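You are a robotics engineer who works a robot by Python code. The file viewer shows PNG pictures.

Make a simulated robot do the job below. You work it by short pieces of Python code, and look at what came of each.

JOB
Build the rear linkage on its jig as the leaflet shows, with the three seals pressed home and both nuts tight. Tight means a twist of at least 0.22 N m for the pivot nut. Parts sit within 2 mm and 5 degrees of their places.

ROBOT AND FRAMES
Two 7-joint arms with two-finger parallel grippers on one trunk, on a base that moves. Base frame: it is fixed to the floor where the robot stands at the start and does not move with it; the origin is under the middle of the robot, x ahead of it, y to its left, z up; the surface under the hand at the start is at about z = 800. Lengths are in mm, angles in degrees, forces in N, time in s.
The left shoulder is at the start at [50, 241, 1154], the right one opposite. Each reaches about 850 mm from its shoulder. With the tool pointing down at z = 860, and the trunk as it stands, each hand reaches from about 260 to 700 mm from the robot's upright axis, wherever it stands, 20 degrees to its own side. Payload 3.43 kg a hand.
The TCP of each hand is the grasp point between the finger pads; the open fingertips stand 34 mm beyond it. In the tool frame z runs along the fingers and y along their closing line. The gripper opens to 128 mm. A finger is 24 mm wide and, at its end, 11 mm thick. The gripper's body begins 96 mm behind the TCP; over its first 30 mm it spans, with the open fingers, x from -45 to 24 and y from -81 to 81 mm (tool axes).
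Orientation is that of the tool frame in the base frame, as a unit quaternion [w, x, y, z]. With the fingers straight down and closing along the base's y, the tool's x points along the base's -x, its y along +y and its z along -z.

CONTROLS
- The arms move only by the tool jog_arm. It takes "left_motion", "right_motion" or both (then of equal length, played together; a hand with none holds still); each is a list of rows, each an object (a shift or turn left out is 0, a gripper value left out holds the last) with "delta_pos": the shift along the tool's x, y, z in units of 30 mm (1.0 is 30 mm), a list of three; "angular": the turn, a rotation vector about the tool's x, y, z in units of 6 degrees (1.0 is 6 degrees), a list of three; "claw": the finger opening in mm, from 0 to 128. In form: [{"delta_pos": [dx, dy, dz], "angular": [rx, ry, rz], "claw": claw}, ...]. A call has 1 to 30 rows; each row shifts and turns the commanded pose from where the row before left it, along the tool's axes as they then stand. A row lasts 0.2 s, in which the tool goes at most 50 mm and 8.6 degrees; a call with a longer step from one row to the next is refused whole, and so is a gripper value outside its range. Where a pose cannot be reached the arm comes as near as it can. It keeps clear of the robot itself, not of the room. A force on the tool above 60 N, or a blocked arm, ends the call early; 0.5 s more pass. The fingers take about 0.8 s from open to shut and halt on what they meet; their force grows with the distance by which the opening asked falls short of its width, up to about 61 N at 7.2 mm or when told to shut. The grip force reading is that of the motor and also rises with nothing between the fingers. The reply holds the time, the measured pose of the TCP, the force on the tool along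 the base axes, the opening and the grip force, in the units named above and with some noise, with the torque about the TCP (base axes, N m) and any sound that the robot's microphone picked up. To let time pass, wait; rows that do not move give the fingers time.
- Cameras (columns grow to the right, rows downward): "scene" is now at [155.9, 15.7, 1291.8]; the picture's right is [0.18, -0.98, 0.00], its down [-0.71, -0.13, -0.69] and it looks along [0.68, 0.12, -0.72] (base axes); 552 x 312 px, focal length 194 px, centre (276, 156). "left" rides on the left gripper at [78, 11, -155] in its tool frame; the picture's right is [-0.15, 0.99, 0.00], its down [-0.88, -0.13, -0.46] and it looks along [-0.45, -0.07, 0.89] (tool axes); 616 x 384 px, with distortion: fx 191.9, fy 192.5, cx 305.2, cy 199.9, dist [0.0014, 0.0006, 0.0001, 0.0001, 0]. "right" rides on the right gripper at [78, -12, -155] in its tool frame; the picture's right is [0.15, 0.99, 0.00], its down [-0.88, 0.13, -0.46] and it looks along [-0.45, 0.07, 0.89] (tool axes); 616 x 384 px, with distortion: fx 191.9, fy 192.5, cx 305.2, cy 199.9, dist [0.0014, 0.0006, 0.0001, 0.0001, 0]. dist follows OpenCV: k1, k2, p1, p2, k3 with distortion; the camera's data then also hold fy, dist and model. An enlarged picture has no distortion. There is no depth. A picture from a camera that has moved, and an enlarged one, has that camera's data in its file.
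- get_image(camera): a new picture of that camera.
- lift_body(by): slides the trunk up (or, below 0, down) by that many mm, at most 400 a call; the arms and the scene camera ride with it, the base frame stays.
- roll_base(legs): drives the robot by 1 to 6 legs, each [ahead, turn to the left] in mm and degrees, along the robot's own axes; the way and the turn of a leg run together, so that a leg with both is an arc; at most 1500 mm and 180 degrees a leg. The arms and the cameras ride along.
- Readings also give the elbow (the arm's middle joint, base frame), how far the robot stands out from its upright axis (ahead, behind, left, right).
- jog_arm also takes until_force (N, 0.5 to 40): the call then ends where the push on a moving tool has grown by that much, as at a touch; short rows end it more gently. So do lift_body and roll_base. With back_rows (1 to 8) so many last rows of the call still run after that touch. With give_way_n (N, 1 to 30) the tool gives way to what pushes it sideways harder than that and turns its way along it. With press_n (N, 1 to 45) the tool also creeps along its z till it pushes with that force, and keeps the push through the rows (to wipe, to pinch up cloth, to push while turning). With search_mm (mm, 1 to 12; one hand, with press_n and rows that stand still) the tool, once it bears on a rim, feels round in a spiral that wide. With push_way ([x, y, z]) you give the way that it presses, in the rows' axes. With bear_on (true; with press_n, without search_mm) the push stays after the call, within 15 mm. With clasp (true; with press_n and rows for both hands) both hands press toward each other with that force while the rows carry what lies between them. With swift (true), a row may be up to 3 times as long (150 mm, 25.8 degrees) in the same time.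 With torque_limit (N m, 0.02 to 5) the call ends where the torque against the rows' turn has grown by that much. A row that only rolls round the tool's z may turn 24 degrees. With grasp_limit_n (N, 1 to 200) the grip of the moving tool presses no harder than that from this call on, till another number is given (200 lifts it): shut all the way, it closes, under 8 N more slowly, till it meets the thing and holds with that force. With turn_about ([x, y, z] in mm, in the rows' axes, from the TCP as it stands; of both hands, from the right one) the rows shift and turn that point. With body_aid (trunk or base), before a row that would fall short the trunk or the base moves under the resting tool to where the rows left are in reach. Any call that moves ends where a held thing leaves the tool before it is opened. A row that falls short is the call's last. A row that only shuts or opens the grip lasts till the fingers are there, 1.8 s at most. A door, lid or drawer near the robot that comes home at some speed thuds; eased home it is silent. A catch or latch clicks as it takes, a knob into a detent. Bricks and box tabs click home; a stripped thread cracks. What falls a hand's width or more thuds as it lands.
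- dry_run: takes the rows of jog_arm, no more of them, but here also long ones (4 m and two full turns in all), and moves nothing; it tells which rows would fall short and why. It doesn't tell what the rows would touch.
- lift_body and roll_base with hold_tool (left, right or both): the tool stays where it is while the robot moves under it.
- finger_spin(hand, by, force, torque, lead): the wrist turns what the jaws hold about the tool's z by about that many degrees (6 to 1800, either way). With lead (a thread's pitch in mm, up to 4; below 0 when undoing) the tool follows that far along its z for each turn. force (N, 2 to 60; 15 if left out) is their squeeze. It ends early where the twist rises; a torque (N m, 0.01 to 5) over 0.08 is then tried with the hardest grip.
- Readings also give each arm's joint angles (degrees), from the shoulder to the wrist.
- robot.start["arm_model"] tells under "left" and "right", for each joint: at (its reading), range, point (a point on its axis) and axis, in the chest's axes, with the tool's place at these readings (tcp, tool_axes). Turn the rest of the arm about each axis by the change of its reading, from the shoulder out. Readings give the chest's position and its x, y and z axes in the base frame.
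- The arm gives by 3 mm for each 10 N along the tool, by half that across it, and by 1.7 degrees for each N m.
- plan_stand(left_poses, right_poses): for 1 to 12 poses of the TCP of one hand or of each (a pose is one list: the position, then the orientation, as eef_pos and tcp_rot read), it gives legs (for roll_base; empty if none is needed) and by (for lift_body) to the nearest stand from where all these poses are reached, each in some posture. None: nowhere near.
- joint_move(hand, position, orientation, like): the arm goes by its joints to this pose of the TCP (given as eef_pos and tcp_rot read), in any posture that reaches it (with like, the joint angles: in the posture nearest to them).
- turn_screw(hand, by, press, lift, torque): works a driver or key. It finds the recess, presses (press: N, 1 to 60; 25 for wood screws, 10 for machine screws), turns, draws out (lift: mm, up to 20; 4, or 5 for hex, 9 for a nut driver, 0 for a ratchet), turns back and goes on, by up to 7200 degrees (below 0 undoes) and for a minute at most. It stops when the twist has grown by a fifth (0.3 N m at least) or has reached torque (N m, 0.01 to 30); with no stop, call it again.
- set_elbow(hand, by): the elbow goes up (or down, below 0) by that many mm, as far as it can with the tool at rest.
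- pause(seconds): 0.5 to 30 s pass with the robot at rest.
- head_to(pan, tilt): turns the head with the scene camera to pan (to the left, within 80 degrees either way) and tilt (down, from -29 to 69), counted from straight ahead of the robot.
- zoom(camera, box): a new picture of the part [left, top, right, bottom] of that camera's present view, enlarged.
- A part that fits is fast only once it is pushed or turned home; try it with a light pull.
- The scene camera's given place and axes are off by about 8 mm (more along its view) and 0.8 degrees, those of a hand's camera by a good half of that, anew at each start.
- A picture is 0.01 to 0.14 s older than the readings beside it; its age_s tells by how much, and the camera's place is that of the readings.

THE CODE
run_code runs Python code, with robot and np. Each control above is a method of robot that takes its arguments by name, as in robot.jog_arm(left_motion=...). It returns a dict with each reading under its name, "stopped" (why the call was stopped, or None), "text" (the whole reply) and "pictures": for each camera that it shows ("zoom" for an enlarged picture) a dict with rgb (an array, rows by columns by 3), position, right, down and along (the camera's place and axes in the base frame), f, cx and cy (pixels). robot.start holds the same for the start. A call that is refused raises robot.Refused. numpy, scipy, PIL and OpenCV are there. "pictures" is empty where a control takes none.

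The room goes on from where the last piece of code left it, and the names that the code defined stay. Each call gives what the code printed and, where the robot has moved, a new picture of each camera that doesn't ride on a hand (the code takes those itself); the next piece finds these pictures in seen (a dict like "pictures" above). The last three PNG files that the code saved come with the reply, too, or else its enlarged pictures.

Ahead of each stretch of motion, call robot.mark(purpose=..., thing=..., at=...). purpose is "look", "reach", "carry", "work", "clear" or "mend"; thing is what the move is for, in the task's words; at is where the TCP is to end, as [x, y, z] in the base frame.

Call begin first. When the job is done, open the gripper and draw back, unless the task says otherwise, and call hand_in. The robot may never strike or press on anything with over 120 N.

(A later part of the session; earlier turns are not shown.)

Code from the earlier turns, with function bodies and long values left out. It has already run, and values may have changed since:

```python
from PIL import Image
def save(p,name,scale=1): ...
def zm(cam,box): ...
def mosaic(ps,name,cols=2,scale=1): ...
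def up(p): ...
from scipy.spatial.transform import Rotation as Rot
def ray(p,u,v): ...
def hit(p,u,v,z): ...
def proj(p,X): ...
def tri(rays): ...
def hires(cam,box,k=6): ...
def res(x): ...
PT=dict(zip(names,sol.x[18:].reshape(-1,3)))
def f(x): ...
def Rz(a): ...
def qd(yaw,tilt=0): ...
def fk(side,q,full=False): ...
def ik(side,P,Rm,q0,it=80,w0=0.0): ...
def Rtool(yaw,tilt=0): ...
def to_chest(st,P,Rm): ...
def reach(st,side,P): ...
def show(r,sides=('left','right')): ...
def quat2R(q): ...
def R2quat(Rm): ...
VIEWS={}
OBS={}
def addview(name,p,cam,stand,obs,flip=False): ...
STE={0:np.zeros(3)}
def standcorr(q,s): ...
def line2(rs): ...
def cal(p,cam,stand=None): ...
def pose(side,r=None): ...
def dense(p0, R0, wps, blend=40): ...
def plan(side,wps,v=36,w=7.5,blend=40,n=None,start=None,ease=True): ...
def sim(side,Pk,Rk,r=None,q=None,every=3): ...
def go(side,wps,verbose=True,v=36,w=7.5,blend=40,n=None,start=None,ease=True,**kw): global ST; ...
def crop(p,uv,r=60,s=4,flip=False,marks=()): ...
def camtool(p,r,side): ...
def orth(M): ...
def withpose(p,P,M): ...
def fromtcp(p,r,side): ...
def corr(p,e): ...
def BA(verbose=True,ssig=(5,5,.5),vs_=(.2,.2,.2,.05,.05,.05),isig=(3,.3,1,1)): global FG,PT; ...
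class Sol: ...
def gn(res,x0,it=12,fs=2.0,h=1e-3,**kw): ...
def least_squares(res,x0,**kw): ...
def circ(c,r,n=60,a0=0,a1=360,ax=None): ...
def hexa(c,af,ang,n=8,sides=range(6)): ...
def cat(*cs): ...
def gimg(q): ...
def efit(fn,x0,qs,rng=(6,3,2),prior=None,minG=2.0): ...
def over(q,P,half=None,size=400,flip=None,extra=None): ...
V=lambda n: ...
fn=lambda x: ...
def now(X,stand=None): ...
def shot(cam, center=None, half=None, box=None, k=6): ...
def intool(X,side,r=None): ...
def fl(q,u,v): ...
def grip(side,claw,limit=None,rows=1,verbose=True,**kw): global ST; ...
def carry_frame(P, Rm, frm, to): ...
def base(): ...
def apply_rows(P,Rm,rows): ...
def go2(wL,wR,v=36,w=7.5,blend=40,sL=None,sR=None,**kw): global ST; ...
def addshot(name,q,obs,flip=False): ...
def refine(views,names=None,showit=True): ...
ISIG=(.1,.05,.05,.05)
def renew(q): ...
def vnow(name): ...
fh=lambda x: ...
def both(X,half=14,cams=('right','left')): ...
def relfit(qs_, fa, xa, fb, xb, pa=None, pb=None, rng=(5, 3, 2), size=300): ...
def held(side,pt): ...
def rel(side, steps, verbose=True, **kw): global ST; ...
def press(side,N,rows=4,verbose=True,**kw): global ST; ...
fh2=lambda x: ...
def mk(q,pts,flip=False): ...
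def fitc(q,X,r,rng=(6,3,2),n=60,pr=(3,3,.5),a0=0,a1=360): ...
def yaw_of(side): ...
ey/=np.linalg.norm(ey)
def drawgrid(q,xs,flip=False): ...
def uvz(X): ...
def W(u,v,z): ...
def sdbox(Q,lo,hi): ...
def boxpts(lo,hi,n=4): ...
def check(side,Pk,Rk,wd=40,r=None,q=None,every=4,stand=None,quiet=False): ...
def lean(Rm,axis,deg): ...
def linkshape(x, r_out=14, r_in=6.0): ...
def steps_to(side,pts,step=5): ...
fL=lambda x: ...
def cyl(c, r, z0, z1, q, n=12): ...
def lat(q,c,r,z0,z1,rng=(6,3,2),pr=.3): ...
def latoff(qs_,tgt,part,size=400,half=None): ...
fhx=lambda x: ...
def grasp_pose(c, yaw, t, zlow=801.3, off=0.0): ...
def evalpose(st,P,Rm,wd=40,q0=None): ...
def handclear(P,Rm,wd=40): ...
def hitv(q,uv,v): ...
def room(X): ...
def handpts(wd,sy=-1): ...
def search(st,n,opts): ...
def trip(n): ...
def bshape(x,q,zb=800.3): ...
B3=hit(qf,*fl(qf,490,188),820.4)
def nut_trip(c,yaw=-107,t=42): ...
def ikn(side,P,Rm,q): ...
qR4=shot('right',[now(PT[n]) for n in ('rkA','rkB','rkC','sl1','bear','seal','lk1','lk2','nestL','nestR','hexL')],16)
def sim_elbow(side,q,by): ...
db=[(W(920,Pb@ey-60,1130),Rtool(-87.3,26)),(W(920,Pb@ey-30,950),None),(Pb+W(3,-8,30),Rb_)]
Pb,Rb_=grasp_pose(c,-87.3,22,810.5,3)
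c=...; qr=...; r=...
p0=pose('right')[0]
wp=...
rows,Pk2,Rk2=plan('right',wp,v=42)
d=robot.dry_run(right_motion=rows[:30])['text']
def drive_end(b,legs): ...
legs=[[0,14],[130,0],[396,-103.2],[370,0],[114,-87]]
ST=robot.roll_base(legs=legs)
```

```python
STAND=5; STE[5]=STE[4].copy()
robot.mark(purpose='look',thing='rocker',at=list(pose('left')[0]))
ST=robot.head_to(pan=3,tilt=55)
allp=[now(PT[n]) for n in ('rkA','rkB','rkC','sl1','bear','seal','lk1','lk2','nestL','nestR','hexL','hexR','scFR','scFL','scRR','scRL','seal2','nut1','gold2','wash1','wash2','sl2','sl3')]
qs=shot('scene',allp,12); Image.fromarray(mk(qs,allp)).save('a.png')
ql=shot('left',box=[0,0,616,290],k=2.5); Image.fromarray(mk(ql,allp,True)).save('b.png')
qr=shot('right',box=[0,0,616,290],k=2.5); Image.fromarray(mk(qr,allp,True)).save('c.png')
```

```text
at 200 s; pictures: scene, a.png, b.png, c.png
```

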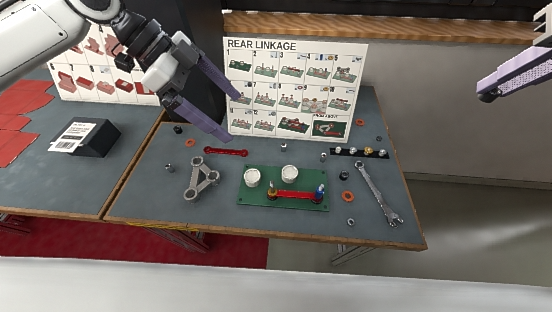

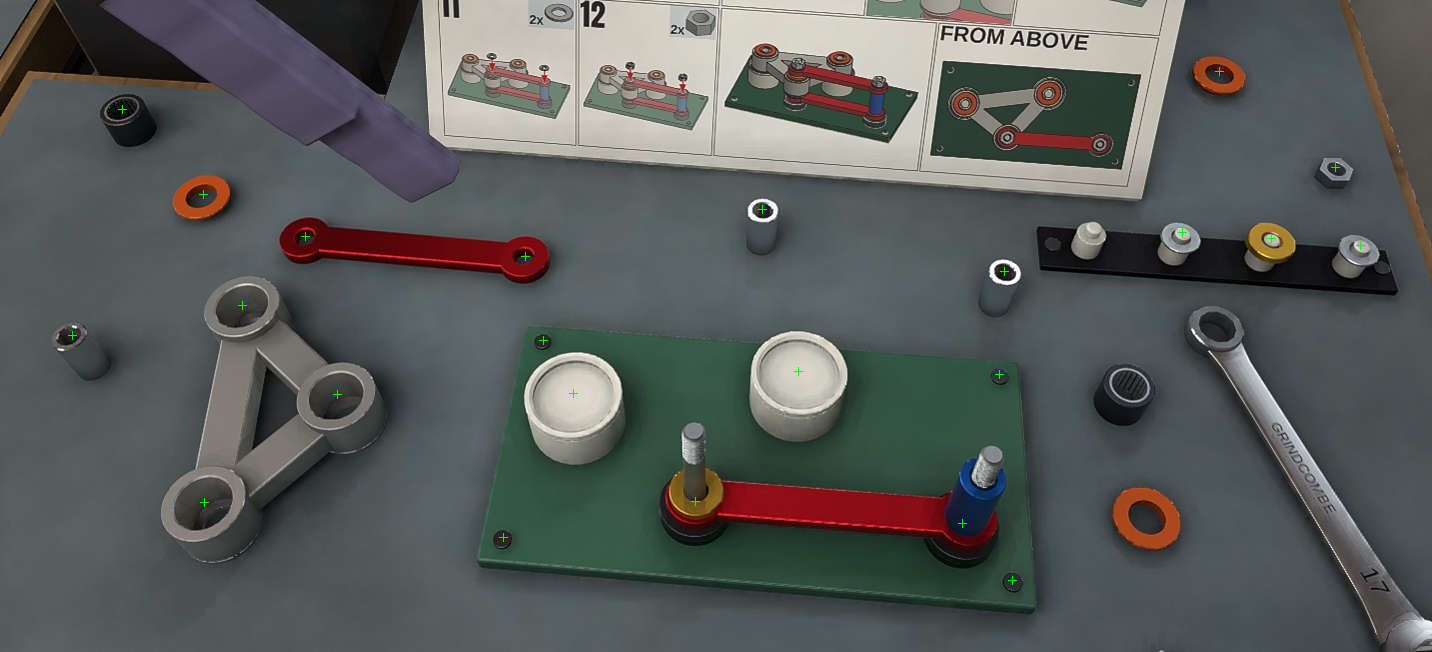

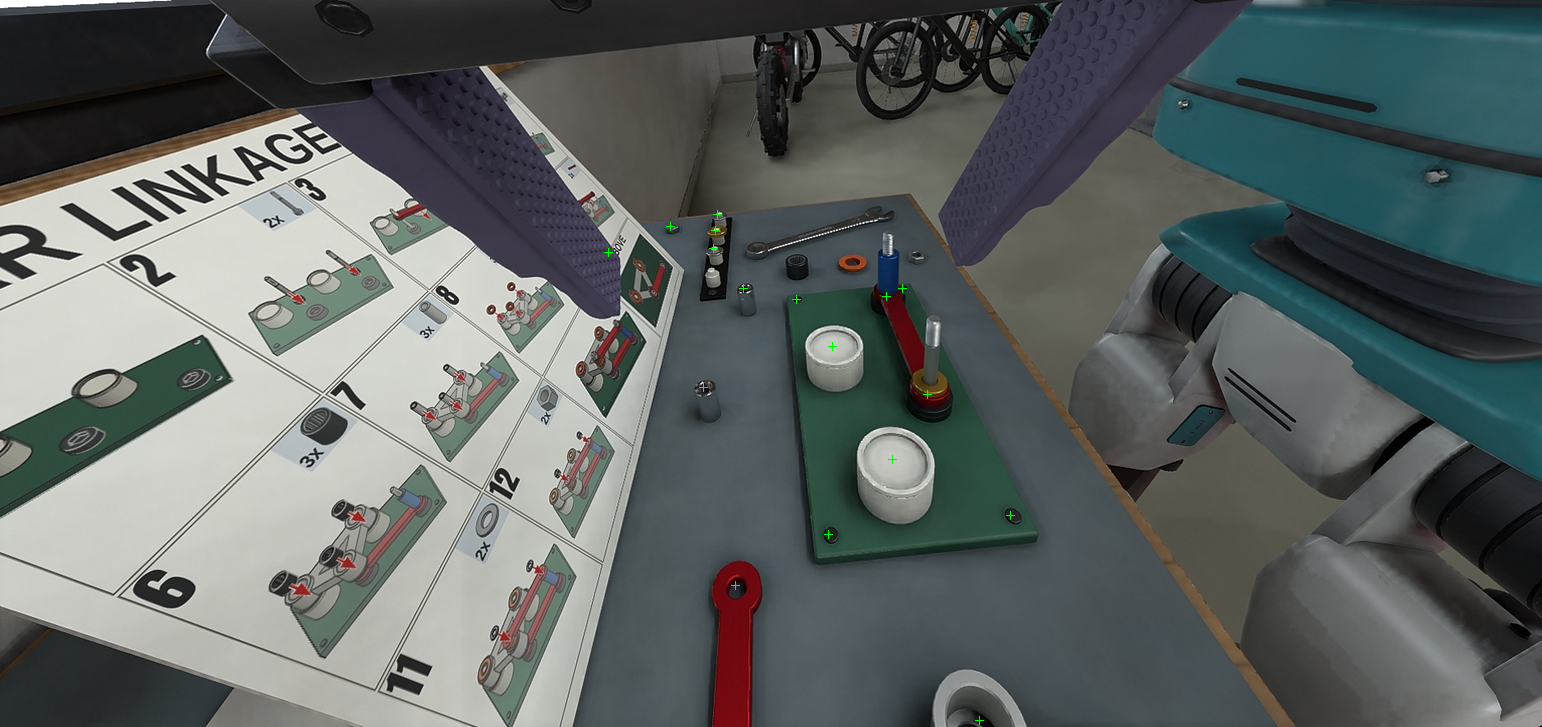

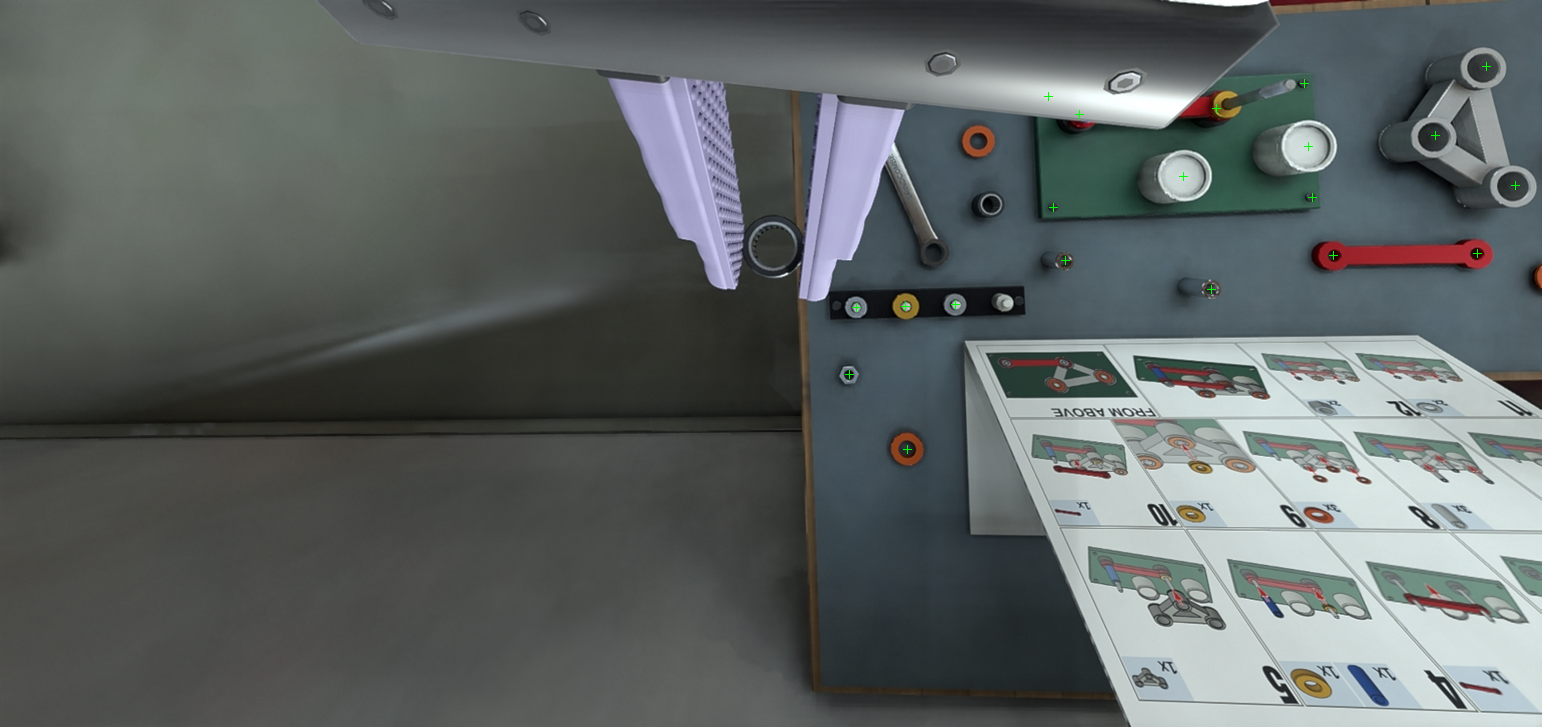

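```python
jigp=[now(PT[n]) for n in ('scFR','scFL','scRR','scRL','sl2','sl3','lk2','wash2','nut1')]
ql=shot('left',jigp,16); qr=shot('right',[now(PT[n]) for n in ('scRR','scFL','rkA','rkC','lk1','wash2','nut1','seal2')],16)
addshot('L5',ql,{}); addshot('R5',qr,{}); addshot('S5',qs,{})
addview('R4',qR4['raw'],'right',4,{}); VIEWS['R4']['rd']=qR4['rd']; VIEWS['R4']['q']=standcorr(qR4,STE[4])
q=V('R4')
for n,rs in (('rkA',(18,13)),('rkB',(18,13)),('rkC',(18,13)),('nestL',(22.5,19.5)),('nestR',(22.5,19.5))):
    x=efit(lambda x:cat(circ([x[0],x[1],PT[n][2]],x[2]),circ([x[0],x[1],PT[n][2]],x[3])),[*PT[n][:2],*rs],[q],rng=(6,3,2),prior=[3,3,1,1]); print(n,PT[n],x,efit.info)
Image.fromarray(up(ql)).save('a.png'); Image.fromarray(up(qr)).save('b.png')
```

```text
rkA [417.47 304.24 829.45] [417.81 304.75  16.16  13.55] n 66 med 0.56
rkB [480.61 261.64 829.24] [482.57 264.13  18.49  13.52] n 120 med 0.25
rkC [525.56 327.58 828.15] [526.8  329.85  18.63  13.47] n 120 med 0.16
nestL [492.39 145.37 837.61] [493.14 145.55  21.39  21.17] n 106 med 0.50
nestR [519.64  38.9  837.05] [520.37  39.19  21.78  21.21] n 101 med 0.73
at 200 s; pictures: a.png, b.png
```

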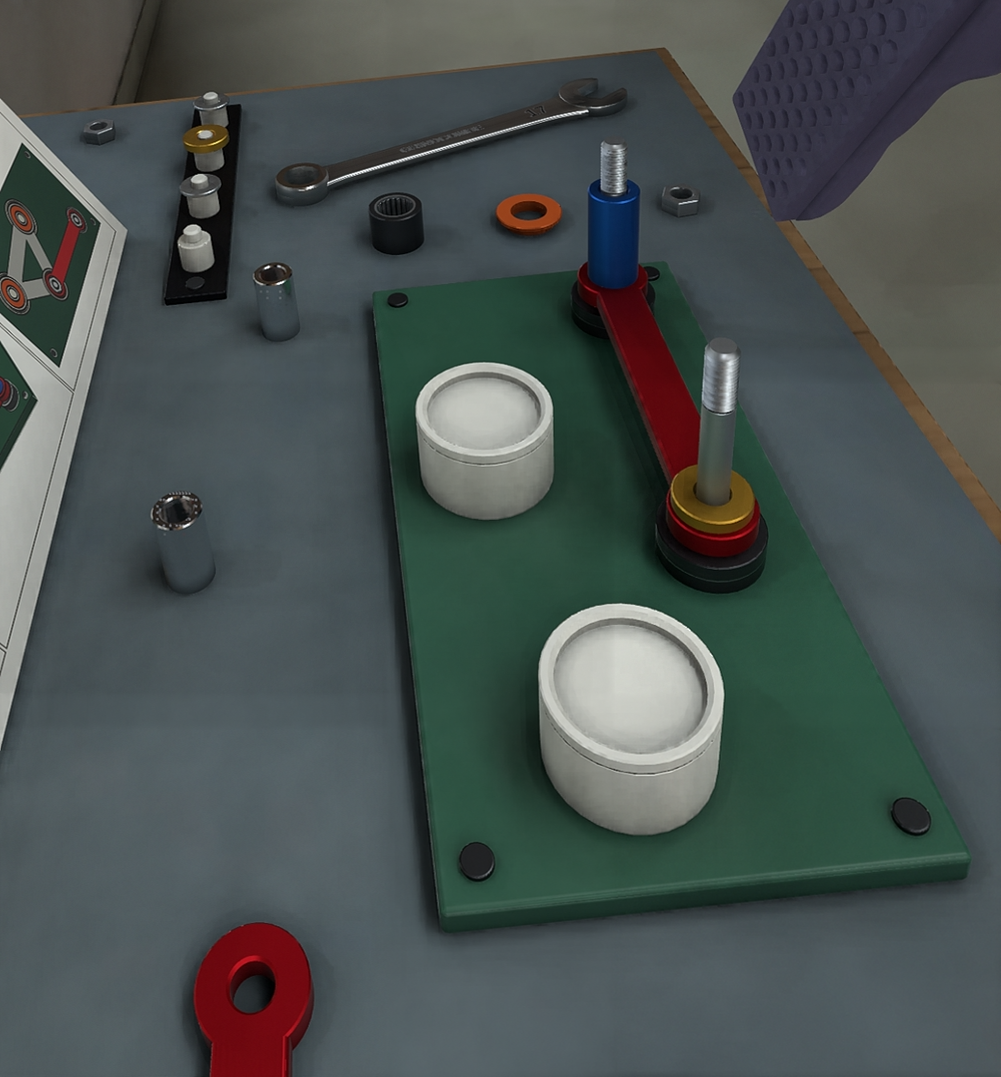

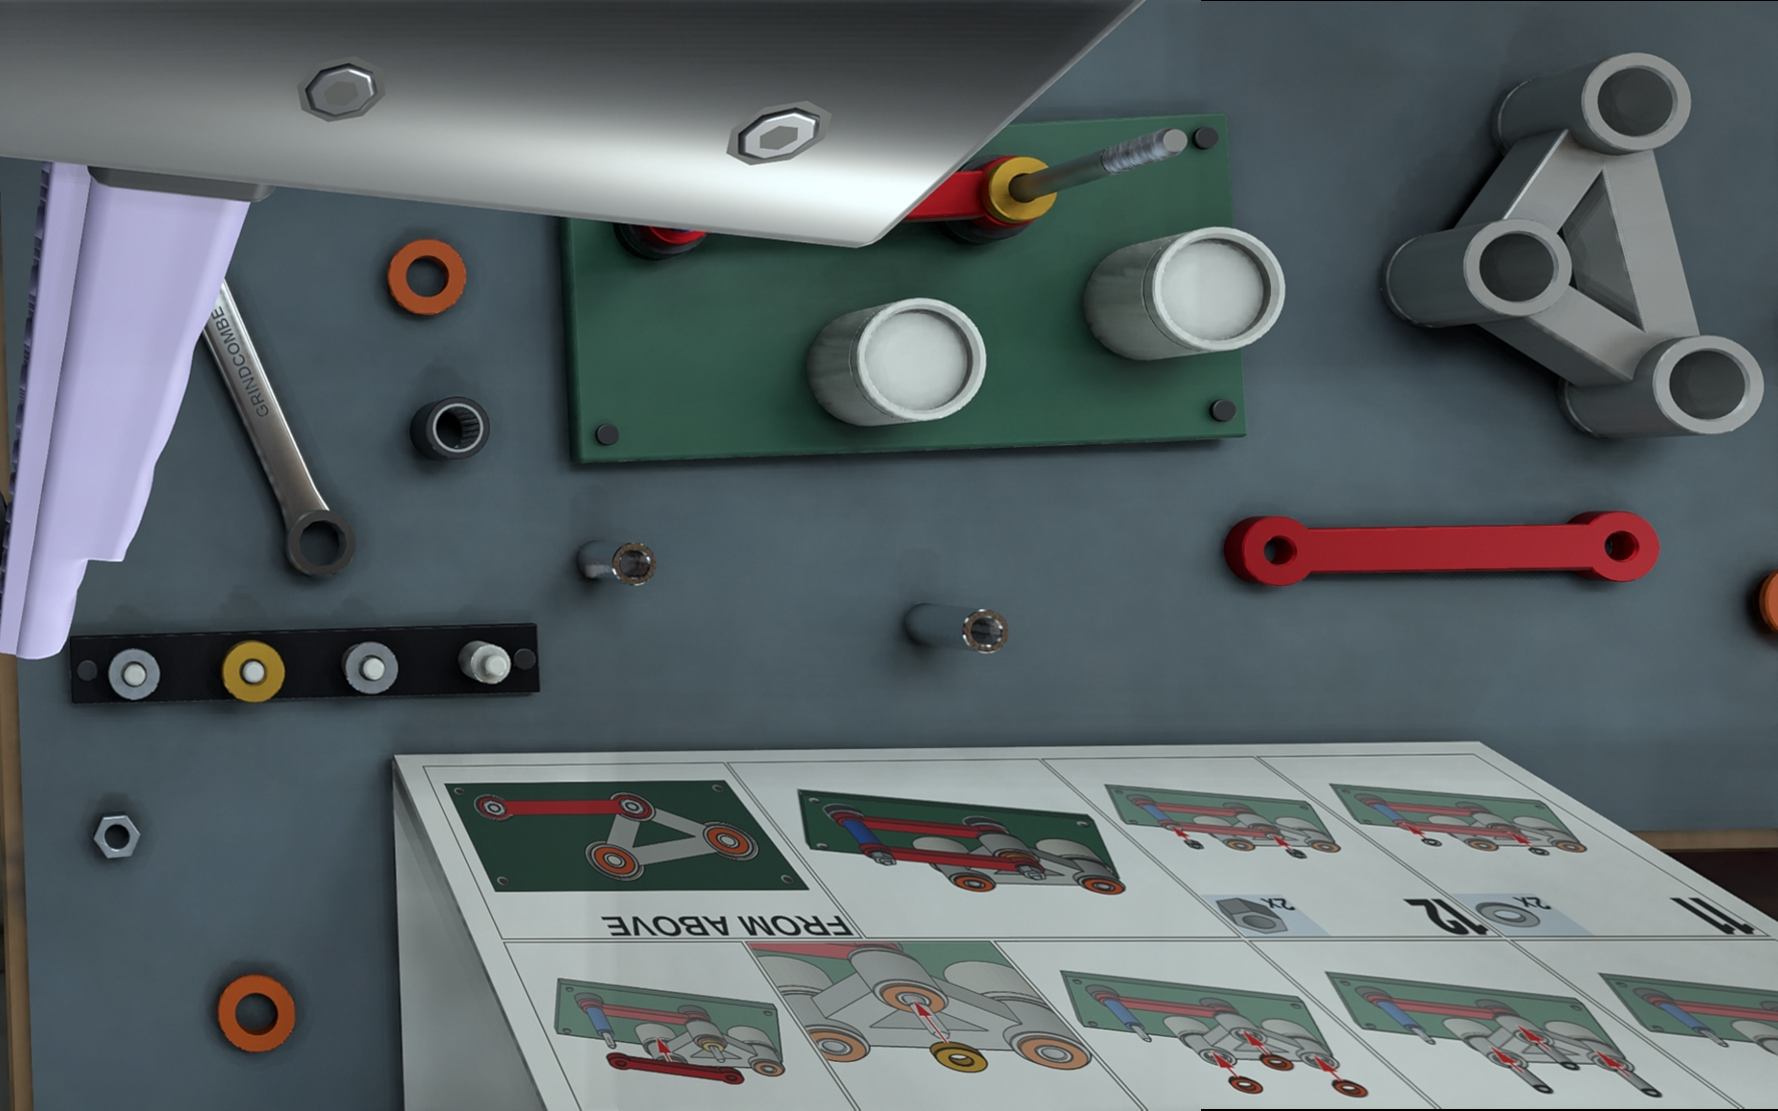

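```python
def addobs(name,obs,flip):
    H,W_=VIEWS[name]['p']['rgb'].shape[:2]
    for n,(u,v) in obs.items(): OBS.setdefault(n,{})[name]=((W_-u-.5,H-v-.5) if flip else (u+.5,v+.5))
addobs('L5',dict(scRR=(397,299),scRL=(477,861),scFL=(911,816),nestR=(484,409),nestL=(631,683),lk2=(253,982),sl2=(177,511),sl3=(272,273),boltL=(722,346),boltR=(614,146),gold1=(193,230),wash1=(199,178),gold2=(206,134),wash2=(210,96),nut1=(98,127),ring=(302,177),b2s=(395,205),s3s=(529,209)),True)
addobs('R5',dict(scRR=(606,434),scRL=(1222,410),scFL=(1206,138),nestR=(921,359),nestL=(1218,290),rkA=(1636,102),rkB=(1517,267),rkC=(1708,384),lk2=(1278,550),lk1=(1622,546),sl3=(634,564),sl2=(986,631),gold1=(492,663),wash1=(373,668),gold2=(253,672),wash2=(134,674),nut1=(117,836),seal2=(257,1014),ring=(320,543),boltL=(1175,140),b2s=(458,427),s3s=(427,276)),True)
addobs('S5',dict(scFR=(1012,582),scFL=(502,539),scRR=(1000,376),scRL=(542,341),nestL=(573,393),nestR=(798,371),rkA=(203,501),rkB=(337,393),rkC=(242,304),lk1=(304,237),lk2=(525,256),sl1=(71,336),sl2=(762,211),sl3=(1003,272),seal=(201,196),bear=(122,110),seal2=(1219,75),nut1=(1334,168),gold2=(1272,239),wash1=(1182,233),wash2=(1360,245),gold1=(1091,229),boltL=(693,429),boltR=(990,455),b2s=(1128,381),s3s=(1147,517),ring=(1216,326)),False)
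addobs('R4',dict(nestR=(596,98),nestL=(594,364),scRL=(461,384),scFL=(717,421),lk2=(323,404),lk1=(277,647),rkB=(543,609),rkC=(408,713),rkA=(661,721),seal=(207,759),bear=(89,866),sl1=(440,875),boltL=(803,275)),True)
BA(isig=ISIG,ssig=(.5,.5,.05),vs_=(.6,.6,.6,.08,.08,.08))
for n in PT: print(n,now(PT[n]),end='; ')
d=lambda a,b:np.linalg.norm((PT[a]-PT[b])[:2])
print('\nrocker',d('rkB','rkA'),d('rkB','rkC'),d('rkA','rkC'),'jig',d('hexL','nestL'),d('hexL','nestR'),d('nestL','nestR'))
```

```text
S0 rms 0.68 ring 2.5 [-0.79 -0.24  0.22 -0.01  0.06 -0.06]
L0 rms 0.83 rkA 3.3 [-0.2   0.91 -0.2   0.01  0.04  0.01]
R0 rms 0.54 gold1 1.3 [ 0.49  0.6   0.01 -0.03 -0.    0.11]
S1 rms 0.55 nut1 1.9 [ 0.06 -0.12 -0.06 -0.   -0.    0.03]
R1 rms 0.44 seal2 1.0 [ 0.18 -0.    0.32  0.03  0.03  0.  ]
L1 rms 0.87 ring 2.2 [ 0.28 -0.21 -0.6  -0.02 -0.04 -0.07]
R2 rms 0.55 seal2 1.6 [-0.26 -0.39 -0.03  0.03  0.02 -0.01]
S2 rms 0.80 leafBR 2.6 [ 0.74 -0.34 -0.43 -0.02 -0.05  0.01]
R3 rms 0.64 nestR 1.2 [ 0.19  0.02 -0.14 -0.01  0.03 -0.02]
L3 rms 0.55 sl3 1.4 [-0.08 -0.74  0.21 -0.03 -0.03 -0.05]
S3 rms 0.72 rkA 3.3 [ 0.14 -0.23  0.29 -0.04  0.    0.06]
R2b rms 0.08 l2b 0.2 [ 0.23  0.04 -0.1   0.    0.03  0.  ]
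L5 rms 0.52 nestL 1.9 [ 0.27 -0.07 -0.19  0.01  0.05  0.02]
R5 rms 0.77 gold1 2.5 [ 0.28 -0.09 -0.06 -0.05 -0.02  0.03]
S5 rms 0.79 gold1 2.5 [-0.14  0.92 -0.19  0.09  0.   -0.03]
R4 rms 0.78 nestL 2.1 [-0.24  0.2   0.48 -0.   -0.   -0.12]
cost 237.8908964094006
scene [  0.17  -1.08 -13.28   0.32   0.23   0.03  -0.01  -0.02  -0.01   0.01] sd [0.76 0.8  0.96 0.07 0.07 0.07 0.09 0.05 0.05 0.05]
left [ 2.87 -3.34 15.06 -0.5   0.38  0.33 -0.06  0.01 -0.04 -0.01] sd [0.25 0.26 0.57 0.07 0.06 0.05 0.09 0.05 0.05 0.05]
right [-2.3   0.51  2.31 -0.09 -0.04  0.36  0.02 -0.04 -0.01 -0.02] sd [0.21 0.22 0.61 0.05 0.05 0.05 0.09 0.04 0.05 0.05]
STE {0: array([0., 0., 0.]), 1: array([-0.53, -0.21,  0.01]), 2: array([-0.2 ,  0.03, -0.  ]), 3: array([-1.28,  0.08,  0.06]), 4: array([-0.12, -0.09,  0.04]), 5: array([ 0.11, -0.04, -0.  ])} finger [-0.36  0.61] res [ 0.  -0.  -1.1 -0.8  0.4 -0.5 -1.   0.4  0.8  0.6 -0.   0.2 -0.2 -0.3  0.8 -3.5 -1.8  0.4  1.1  2.8]
scFR [438.13 -69.02 810.8 ]; scFL [427.15 168.59 810.93]; scRR [548.3  -64.01 810.64]; scRL [536.77 173.79 810.91]; hexR [458.99 -44.08 820.62]; hexL [453.43  80.92 820.25]; nestR [520.28  39.03 837.5 ]; nestL [493.33 145.98 837.45]; sl3 [600.58 -62.84 830.  ]; sl2 [624.51  68.19 829.83]; sl1 [495.82 405.84 830.6 ]; gold1 [ 642.38 -113.59  823.27]; gold2 [ 647.2  -209.4   823.49]; wash2 [ 649.57 -257.16  822.99]; rkA [419.51 306.21 827.2 ]; rkB [482.66 263.1  827.46]; rkC [527.29 328.68 827.15]; seal [609.79 391.11 807.08]; lk1 [588.59 322.51 807.42]; lk2 [592.28 196.81 807.29]; bear [656.23 454.51 820.66]; leafBL [668.37 272.3  804.08]; leafBR [ 683.69 -147.44  805.45]; ring [ 594.86 -178.88  809.82]; nut1 [ 719.98 -261.96  807.15]; bolt2 [ 956.12 -215.14  874.47]; leafTL [ 817.86  278.14 1064.25]; wash1 [ 644.86 -161.39  823.38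]; bolt1 [ 721.82 -207.3   875.54]; seal2 [ 792.34 -203.52  806.32]; spacer [ 856.73 -263.44  840.66]; l2b [ 959.32 -167.96  805.63]; l2a [951.29 -43.09 805.31]; bear2 [986.7   17.3  817.79]; leafTR [ 832.5  -142.42 1064.73]; lbase [ 875.74 -139.59  801.22]; boltL [453.76  80.8  892.3 ]; boltR [459.68 -43.75 889.85]; b2s [ 546.8  -126.68  820.03]; s3s [ 481.63 -134.86  806.18]; 
rocker 76.4590198786589 79.32926426965918 110.09829824379511 jig 76.31113194585693 78.89415538939791 110.29369091311236
at 200 s; pictures: none, as the robot has not moved
```

```python
for s_ in STE: STE[s_]=np.zeros(3)
def ang(v): return np.degrees(np.arctan2(v[1],v[0]))
A_,B_,C_=PT['rkA'],PT['rkB'],PT['rkC']; eAC=(C_-A_)*[1,1,0]; eAC/=np.linalg.norm(eAC); nAC=np.cross([0,0,1],eAC)
sB,hB=(B_-A_)@eAC,(B_-A_)@nAC; G=A_+sB*eAC+(7+hB-18.5)/2*nAC; yawG=ang(eAC); print(sB,hB,G,yawG)
def handpts_side(side): return -1 if side=='right' else 1
_hp=handpts
def check(side,Pk,Rk,wd=40,r=None,q=None,every=4,stand=None,quiet=False):
    r=r or ST; q=np.array(r[side+'_joint angles'] if q is None else q); C=np.array(r['chest position']); A=np.array(r['chest axes']).T
    if stand is not None: C=np.array([stand[0],stand[1],stand[3]]); A=Rz(stand[2]).as_matrix()
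    worst={}; HP=handpts(wd,handpts_side(side))
    oth='left' if side=='right' else 'right'; Po,Ro=pose(oth,r); OP=np.vstack(list(handpts(r[oth+'_width'],handpts_side(oth)).values()))@Ro.T+Po
    Jo=fk(oth,r[oth+'_joint angles'],True)[2]@A.T+C; t=np.linspace(0,1,12)[:,None]; OF=Jo[3]+(Jo[5]-Jo[3])*t
    for k,(p,Rm) in enumerate(zip(Pk,Rk)):
        q,e=ikn(side,A.T@(p-C),A.T@Rm,q); J=fk(side,q,True)[2]@A.T+C
        parts={n:(X@Rm.T+p,0) for n,X in HP.items()}
        parts['fore']=(J[3]+(J[5]-J[3])*t,48); parts['upper']=(J[1]+(J[3]-J[1])*t,66)
        for n,(X,rad) in parts.items():
            ds=room(X); ds['otherhand']=np.linalg.norm(X[:,None]-OP[None],axis=2)-10; ds['otherarm']=np.linalg.norm(X[:,None]-OF[None],axis=2)-48
            if n!='upper': ds['chest']=sdbox((X-C)@A,[-150,-200,-400],[180,200,250])
            for o,d in ds.items():
                m=d.min()-rad
                if m<worst.get((n,o),(30,))[0]: worst[(n,o)]=(round(float(m),1),k)
        if not quiet and (k%every==0 or k==len(Pk)-1 or e>1): print('  ',k,np.round(p),'q',np.round(q),'err %.1f'%e,'elbow',np.round(J[3]))
    print('  near:',worst,'q',np.round(q)); return q
def safe(side,wp,wd=40,**kw):
    rows,Pk,Rk=plan(side,wp,**kw); check(side,Pk,Rk,wd=wd,quiet=True); d=robot.dry_run(**{side+'_motion':rows[:30]})['text']
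    if d!='every row is in reach': print(d)
    return d=='every row is in reach'
wp=[([G[0],G[1],925],Rtool(yawG),104),([G[0],G[1],875],None,None,22)]
if safe('left',wp,128,v=40,blend=25):
    robot.mark(purpose='reach',thing='rocker',at=[G[0],G[1],840])
    go('left',wp,v=40,blend=25)
    ql=shot('left',[A_,B_,C_,held('left',[0,60,34]),held('left',[0,-60,34])],24); Image.fromarray(mk(ql,[A_,B_,C_],True)).save('a.png')
```

```text
53.01846174573974 -55.091055852295014 [478.32 284.4  827.2 ] 11.775691930531494
  near: {} q [ 76.  52. -88. 113.  78. -85.  68.]
t 204.4 stopped: None base [86.9, 25.3, 5.0] chest z 1191.5
  left [477.5 282.8 876. ] yaw 11.8 z-axis [-0.002, 0.004, -1.0] F [0.4, 0.2, -1.2] T [-0.01, 0.0, 0.02] w 104.2 g 0.1 elb [295.4, 523.0, 1141.2] q [75.4, 52.1, -87.4, 112.7, 78.3, -85.4, 67.8]
  >> ["left joints allow a turn about the tool's z of: [240.0, -100.0]", 'stops so far: 2']
   err [-0.82 -1.6   1.  ] [0.22 0.14 0.04]
at 204 s; pictures: scene, a.png
```

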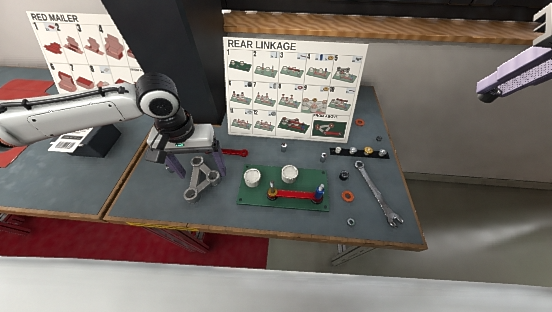

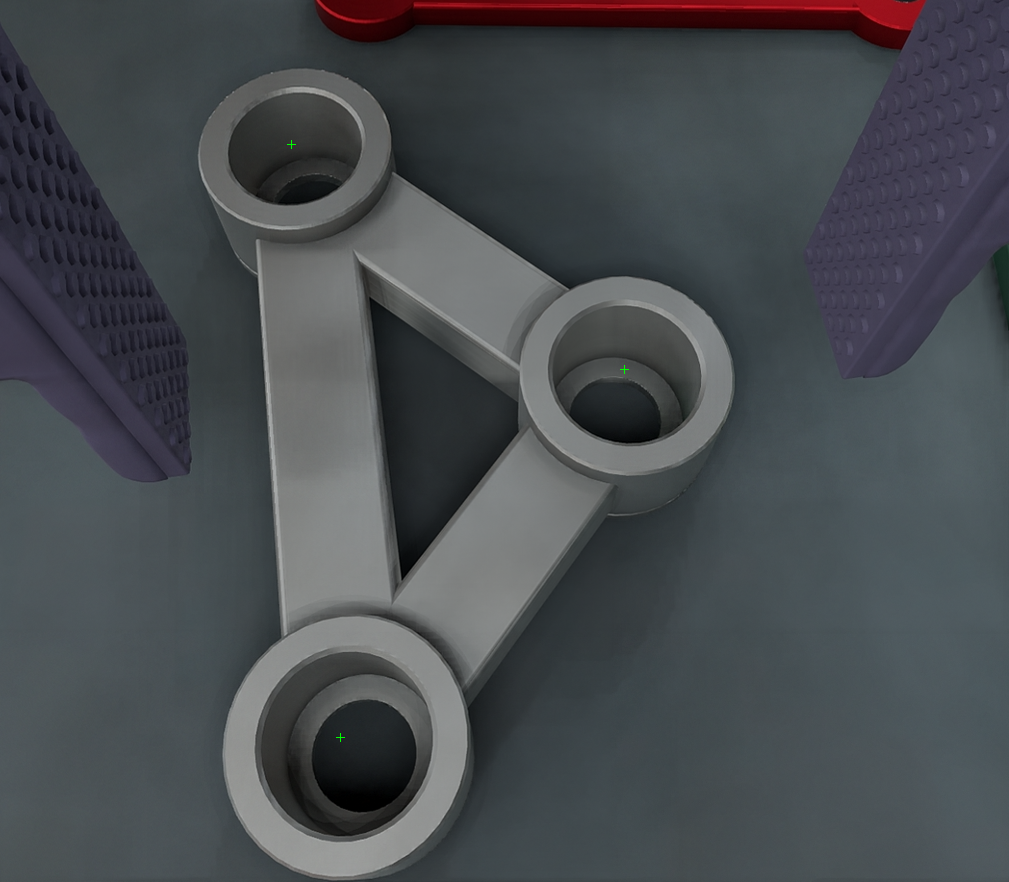

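```python
def ring2(c,r1,r2,ax=None): return cat(circ(c,r1,50,ax=ax),circ(c,r2,40,ax=ax))
RK={}; out=[]
for n,uv in (('A',(346,745)),('B',(626,372)),('C',(295,146))):
    c=hit(ql,*fl(ql,*uv),827.5); x=efit(lambda x:ring2([x[0],x[1],827.5],x[2],x[3]),[c[0],c[1],18.6,13.6],[ql],rng=(5,2),prior=[3,3,.5,.5]); RK[n]=np.r_[x[:2],827.5]; print(n,x,efit.info)
    out.append(over(ql,ring2(RK[n],x[2],x[3])[0],size=500,extra=circ(RK[n]-[0,0,27.2],9.2)[0]))
print([np.linalg.norm(RK[a]-RK[b]) for a,b in ('BA','BC','AC')]); mosaic(out,'a.png',3)
for uv in [(270,450),(383,450)]: X=hit(ql,*fl(ql,*uv),822); print((X-RK['A'])@nAC)
```

```text
A [418.91 305.41  18.66  13.56] n 80 med 0.63
B [482.21 262.73  18.79  13.17] n 83 med 0.28
C [526.61 327.71  18.91  13.15] n 90 med 0.20
[np.float64(76.34805455881386), np.float64(78.6966745168963), np.float64(109.98907633287988)]
9.26573228251713
-10.469132587311599
at 204 s; pictures: a.png
```

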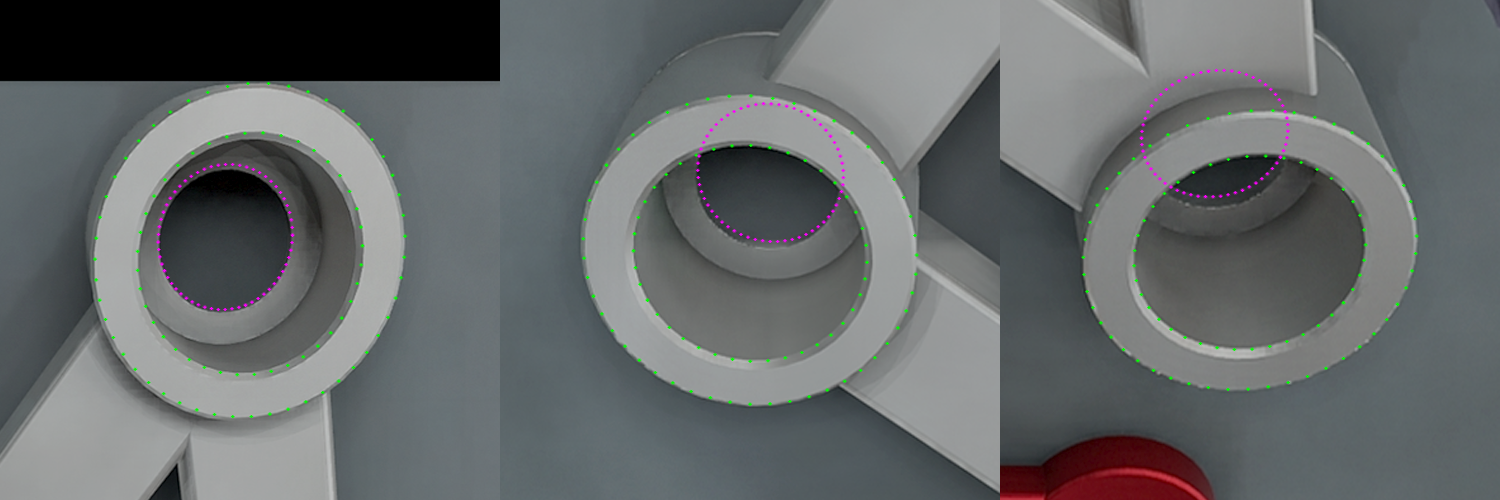

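```python
eAC=RK['C']-RK['A']; eAC/=np.linalg.norm(eAC); nAC=np.cross([0,0,1],eAC); sB,hB=(RK['B']-RK['A'])@eAC,(RK['B']-RK['A'])@nAC
G=RK['A']+sB*eAC+(9.5+hB-18.9)/2*nAC; yawG=ang(eAC)
go('left',[([G[0],G[1],858],Rtool(yawG),None,15),([G[0],G[1],840],None,None,10)],blend=5)
grip('left',0,40)
cen=(RK['A']+RK['B']+RK['C'])/3; RKL=np.array([RK[n]-cen for n in 'ABC'])
def rocker(x,R0_=np.eye(3)):
    Rm=Rot.from_rotvec(np.radians(x[3:6])).as_matrix()@R0_; P=RKL@Rm.T+x[:3]
    return cat(*[ring2(p,18.8,13.15,Rm) for p in P]),P,Rm
ql=shot('left',list(RK.values()),26)
x=efit(lambda x:rocker(x)[0],[*cen,0,0,0],[ql],rng=(8,4,2),prior=[2,2,1,.5,.5,2]); print(x-np.r_[cen,0,0,0],efit.info)
Pl,Rl_=pose('left'); RKT=intool(rocker(x)[1],'left'); RKR=Rl_.T@rocker(x)[2]; print(RKT)
mosaic([over(ql,rocker(x)[0][0],size=800,half=480)[::-1,::-1]],'a.png',1)
```

```text
t 205.9 stopped: None base [86.9, 25.3, 5.0] chest z 1191.5
  left [477.9 286.  839.9] yaw 11.7 z-axis [0.001, -0.008, -1.0] F [0.3, 0.0, 0.2] T [-0.03, -0.02, -0.03] w 104.2 g 0.1 elb [293.7, 516.1, 1127.6] q [71.5, 51.9, -88.9, 110.5, 74.7, -81.2, 66.7]
  >> ["left joints allow a turn about the tool's z of: [240.0, -110.0]", 'stops so far: 2']
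   err [ 0.27  1.12 -0.1 ] [-0.46 -0.05  0.01]
t 207.2 stopped: None base [86.9, 25.3, 5.0] chest z 1191.5
  left [477.8 286.2 839.7] yaw 11.8 z-axis [0.001, -0.006, -1.0] F [-1.0, -0.1, 0.2] T [-0.11, -0.03, -0.01] w 82.9 g 36.6 elb [291.3, 520.7, 1123.9] q [71.4, 51.9, -88.9, 110.6, 74.6, -81.2, 66.7]
  >> ["left joints allow a turn about the tool's z of: [240.0, -110.0]", 'stops so far: 2']
[ 0.21  0.97 -1.3   0.34 -0.09  0.16] n 257 med 0.52
[[ 53.34  31.7   13.39]
 [ -0.03 -22.89  13.83]
 [-56.64  31.77  13.02]]
at 207 s; pictures: scene, a.png
```

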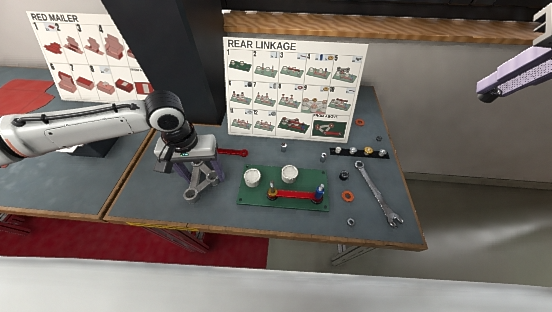

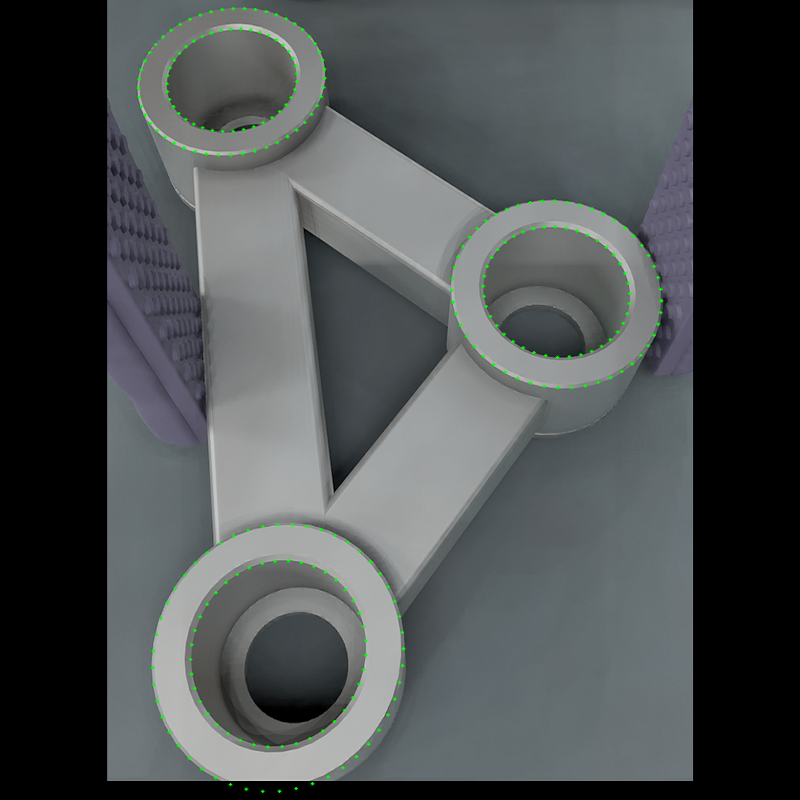

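```python
def fit2d(src,dst):
    s=src[:,:2]-src[:,:2].mean(0); d=dst[:,:2]-dst[:,:2].mean(0)
    th=np.arctan2((s[:,0]*d[:,1]-s[:,1]*d[:,0]).sum(),(s*d).sum()); return np.degrees(th)
TG=np.array([PT['nestL'],PT['boltL'],PT['nestR']])
yw=fit2d(RKT@Rtool(0).T,TG); Rt=Rtool(yw); Pt=np.r_[(TG-RKT@Rt.T).mean(0)[:2],940]; print(yw,Pt,(RKT@Rt.T+Pt-TG)[:,:2])
p0=pose('left')[0]
wL=[([p0[0],p0[1],890],None,None,20),([p0[0]+2,p0[1]-50,950],Rtool(-8)),(Pt+[0,15,8],Rt),(Pt,None,None,15)]
wR=[([505,-175,985],Rtool(180,22))]
if safe('left',wL,84,v=36,blend=25) and safe('right',wR,25):
    robot.mark(purpose='carry',thing='rocker',at=[Pt[0],Pt[1],874])
    go2(wL,wR,blend=25)
    pts=list(TG)+[held('left',p) for p in RKT]+[PT['hexL']]
    ql,qr,qs=[shot(c,pts,20) for c in ('left','right','scene')]
    Image.fromarray(mk(ql,pts,True)).save('a.png');Image.fromarray(mk(qr,pts,True)).save('b.png');Image.fromarray(mk(qs,pts)).save('c.png')
```

```text
-75.8817939999624 [475.84  86.34 940.  ] [[ 0.14 -0.13]
 [-0.21 -0.04]
 [ 0.08  0.17]]
  near: {('fing', 'bench'): (19.2, 0)} q [ 84.  19. -86. 105.  85. -93.   5.]
  near: {} q [  99.   63.  -97.  137. -108.   83.   79.]
t 211.1 stopped: None base [86.9, 25.3, 5.0] chest z 1194.3
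  left [475.2  84.4 937.9] yaw -75.9 z-axis [0.003, 0.0, -1.0] F [0.1, 0.1, -3.1] T [-0.05, 0.02, 0.02] w 82.9 g 37.0 elb [404.4, 377.8, 1160.1] q [83.6, 18.9, -86.6, 104.6, 84.4, -92.9, 4.7]
  right [ 503.5 -174.6  985.2] yaw 179.9 z-axis [0.375, 0.002, -0.927] F [0.0, 0.7, -0.3] T [0.01, 0.04, -0.01] w 24.5 g 23.2 elb [331.5, -466.4, 1212.8] q [98.2, 63.5, -96.6, 137.0, -108.6, 83.5, 79.8]
  >> ["left joints allow a turn about the tool's z of: [170.0, -170.0]", "right joints allow a turn about the tool's z of: [90.0, -250.0]", 'stops so far: 2']
   err left [-0.64 -1.94 -2.1 ] [ 0.02 -0.16  0.01]
   err right [-1.5  0.4  0.2] [ 0.13 -0.01 -0.09]
at 211 s; pictures: scene, a.png, b.png, c.png
```

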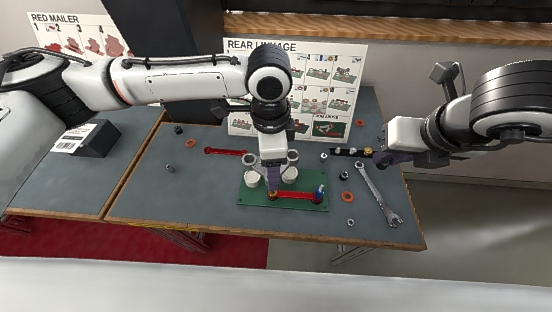

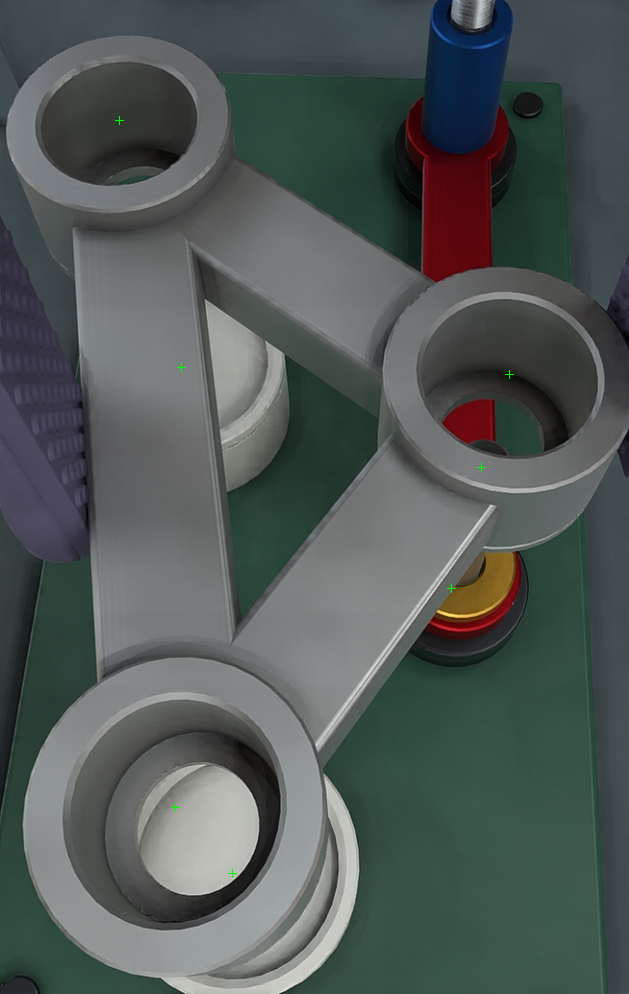

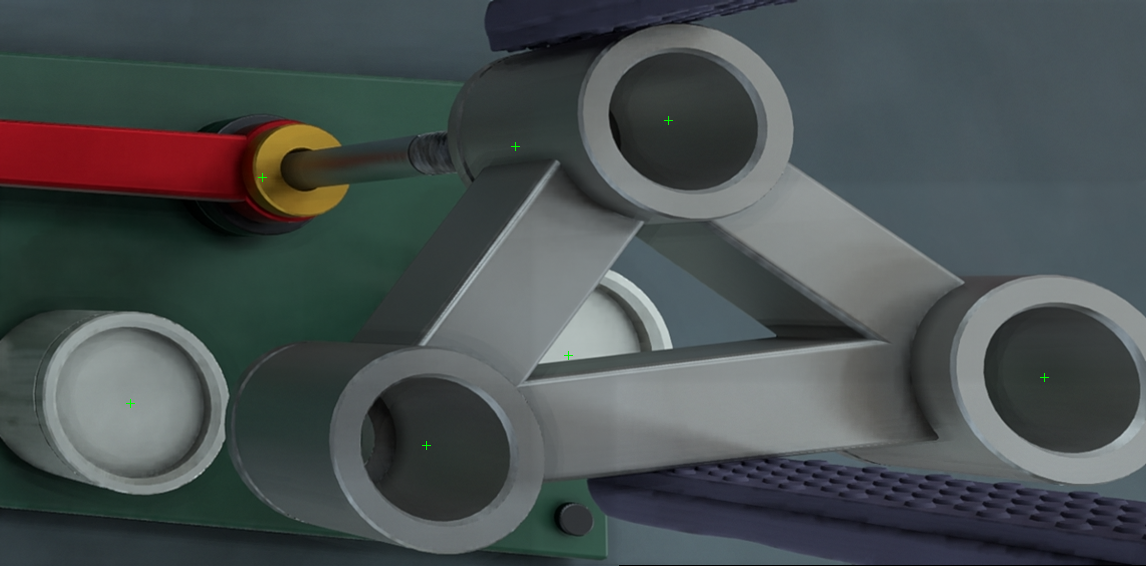

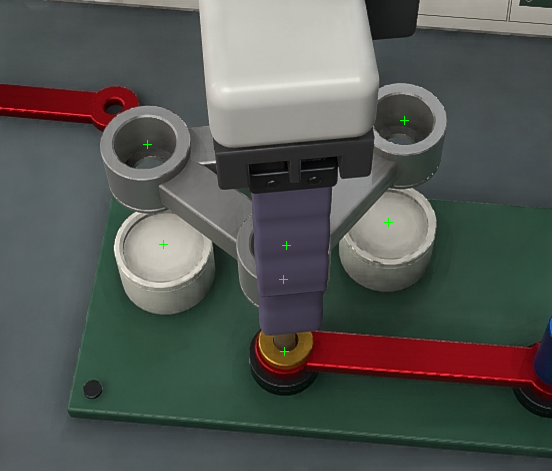

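```python
x=efit(lambda x:cat(ring2(PT['nestL']+[x[0],x[1],0],x[2],x[3])),[0,0,22.8,20.0],[V('L5')],rng=(3,2),prior=[1,1,1,1]); print(x,efit.info)
y=efit(lambda x:cat(ring2(PT['nestR']+[x[0],x[1],0],x[2],x[3])),[0,0,22.8,20.0],[qr],rng=(5,2),prior=[2,2,1,1]); print(y,efit.info)
mosaic([over(V('L5'),ring2(PT['nestL']+[x[0],x[1],0],x[2],x[3])[0],size=500),over(qr,ring2(PT['nestR']+[y[0],y[1],0],y[2],y[3])[0],size=500)],'a.png')
```

```text
[ 0.04 -0.18 22.61 19.71] n 69 med 0.36
[-0.49  0.55 23.15 19.53] n 72 med 0.21
at 211 s; pictures: a.png
```

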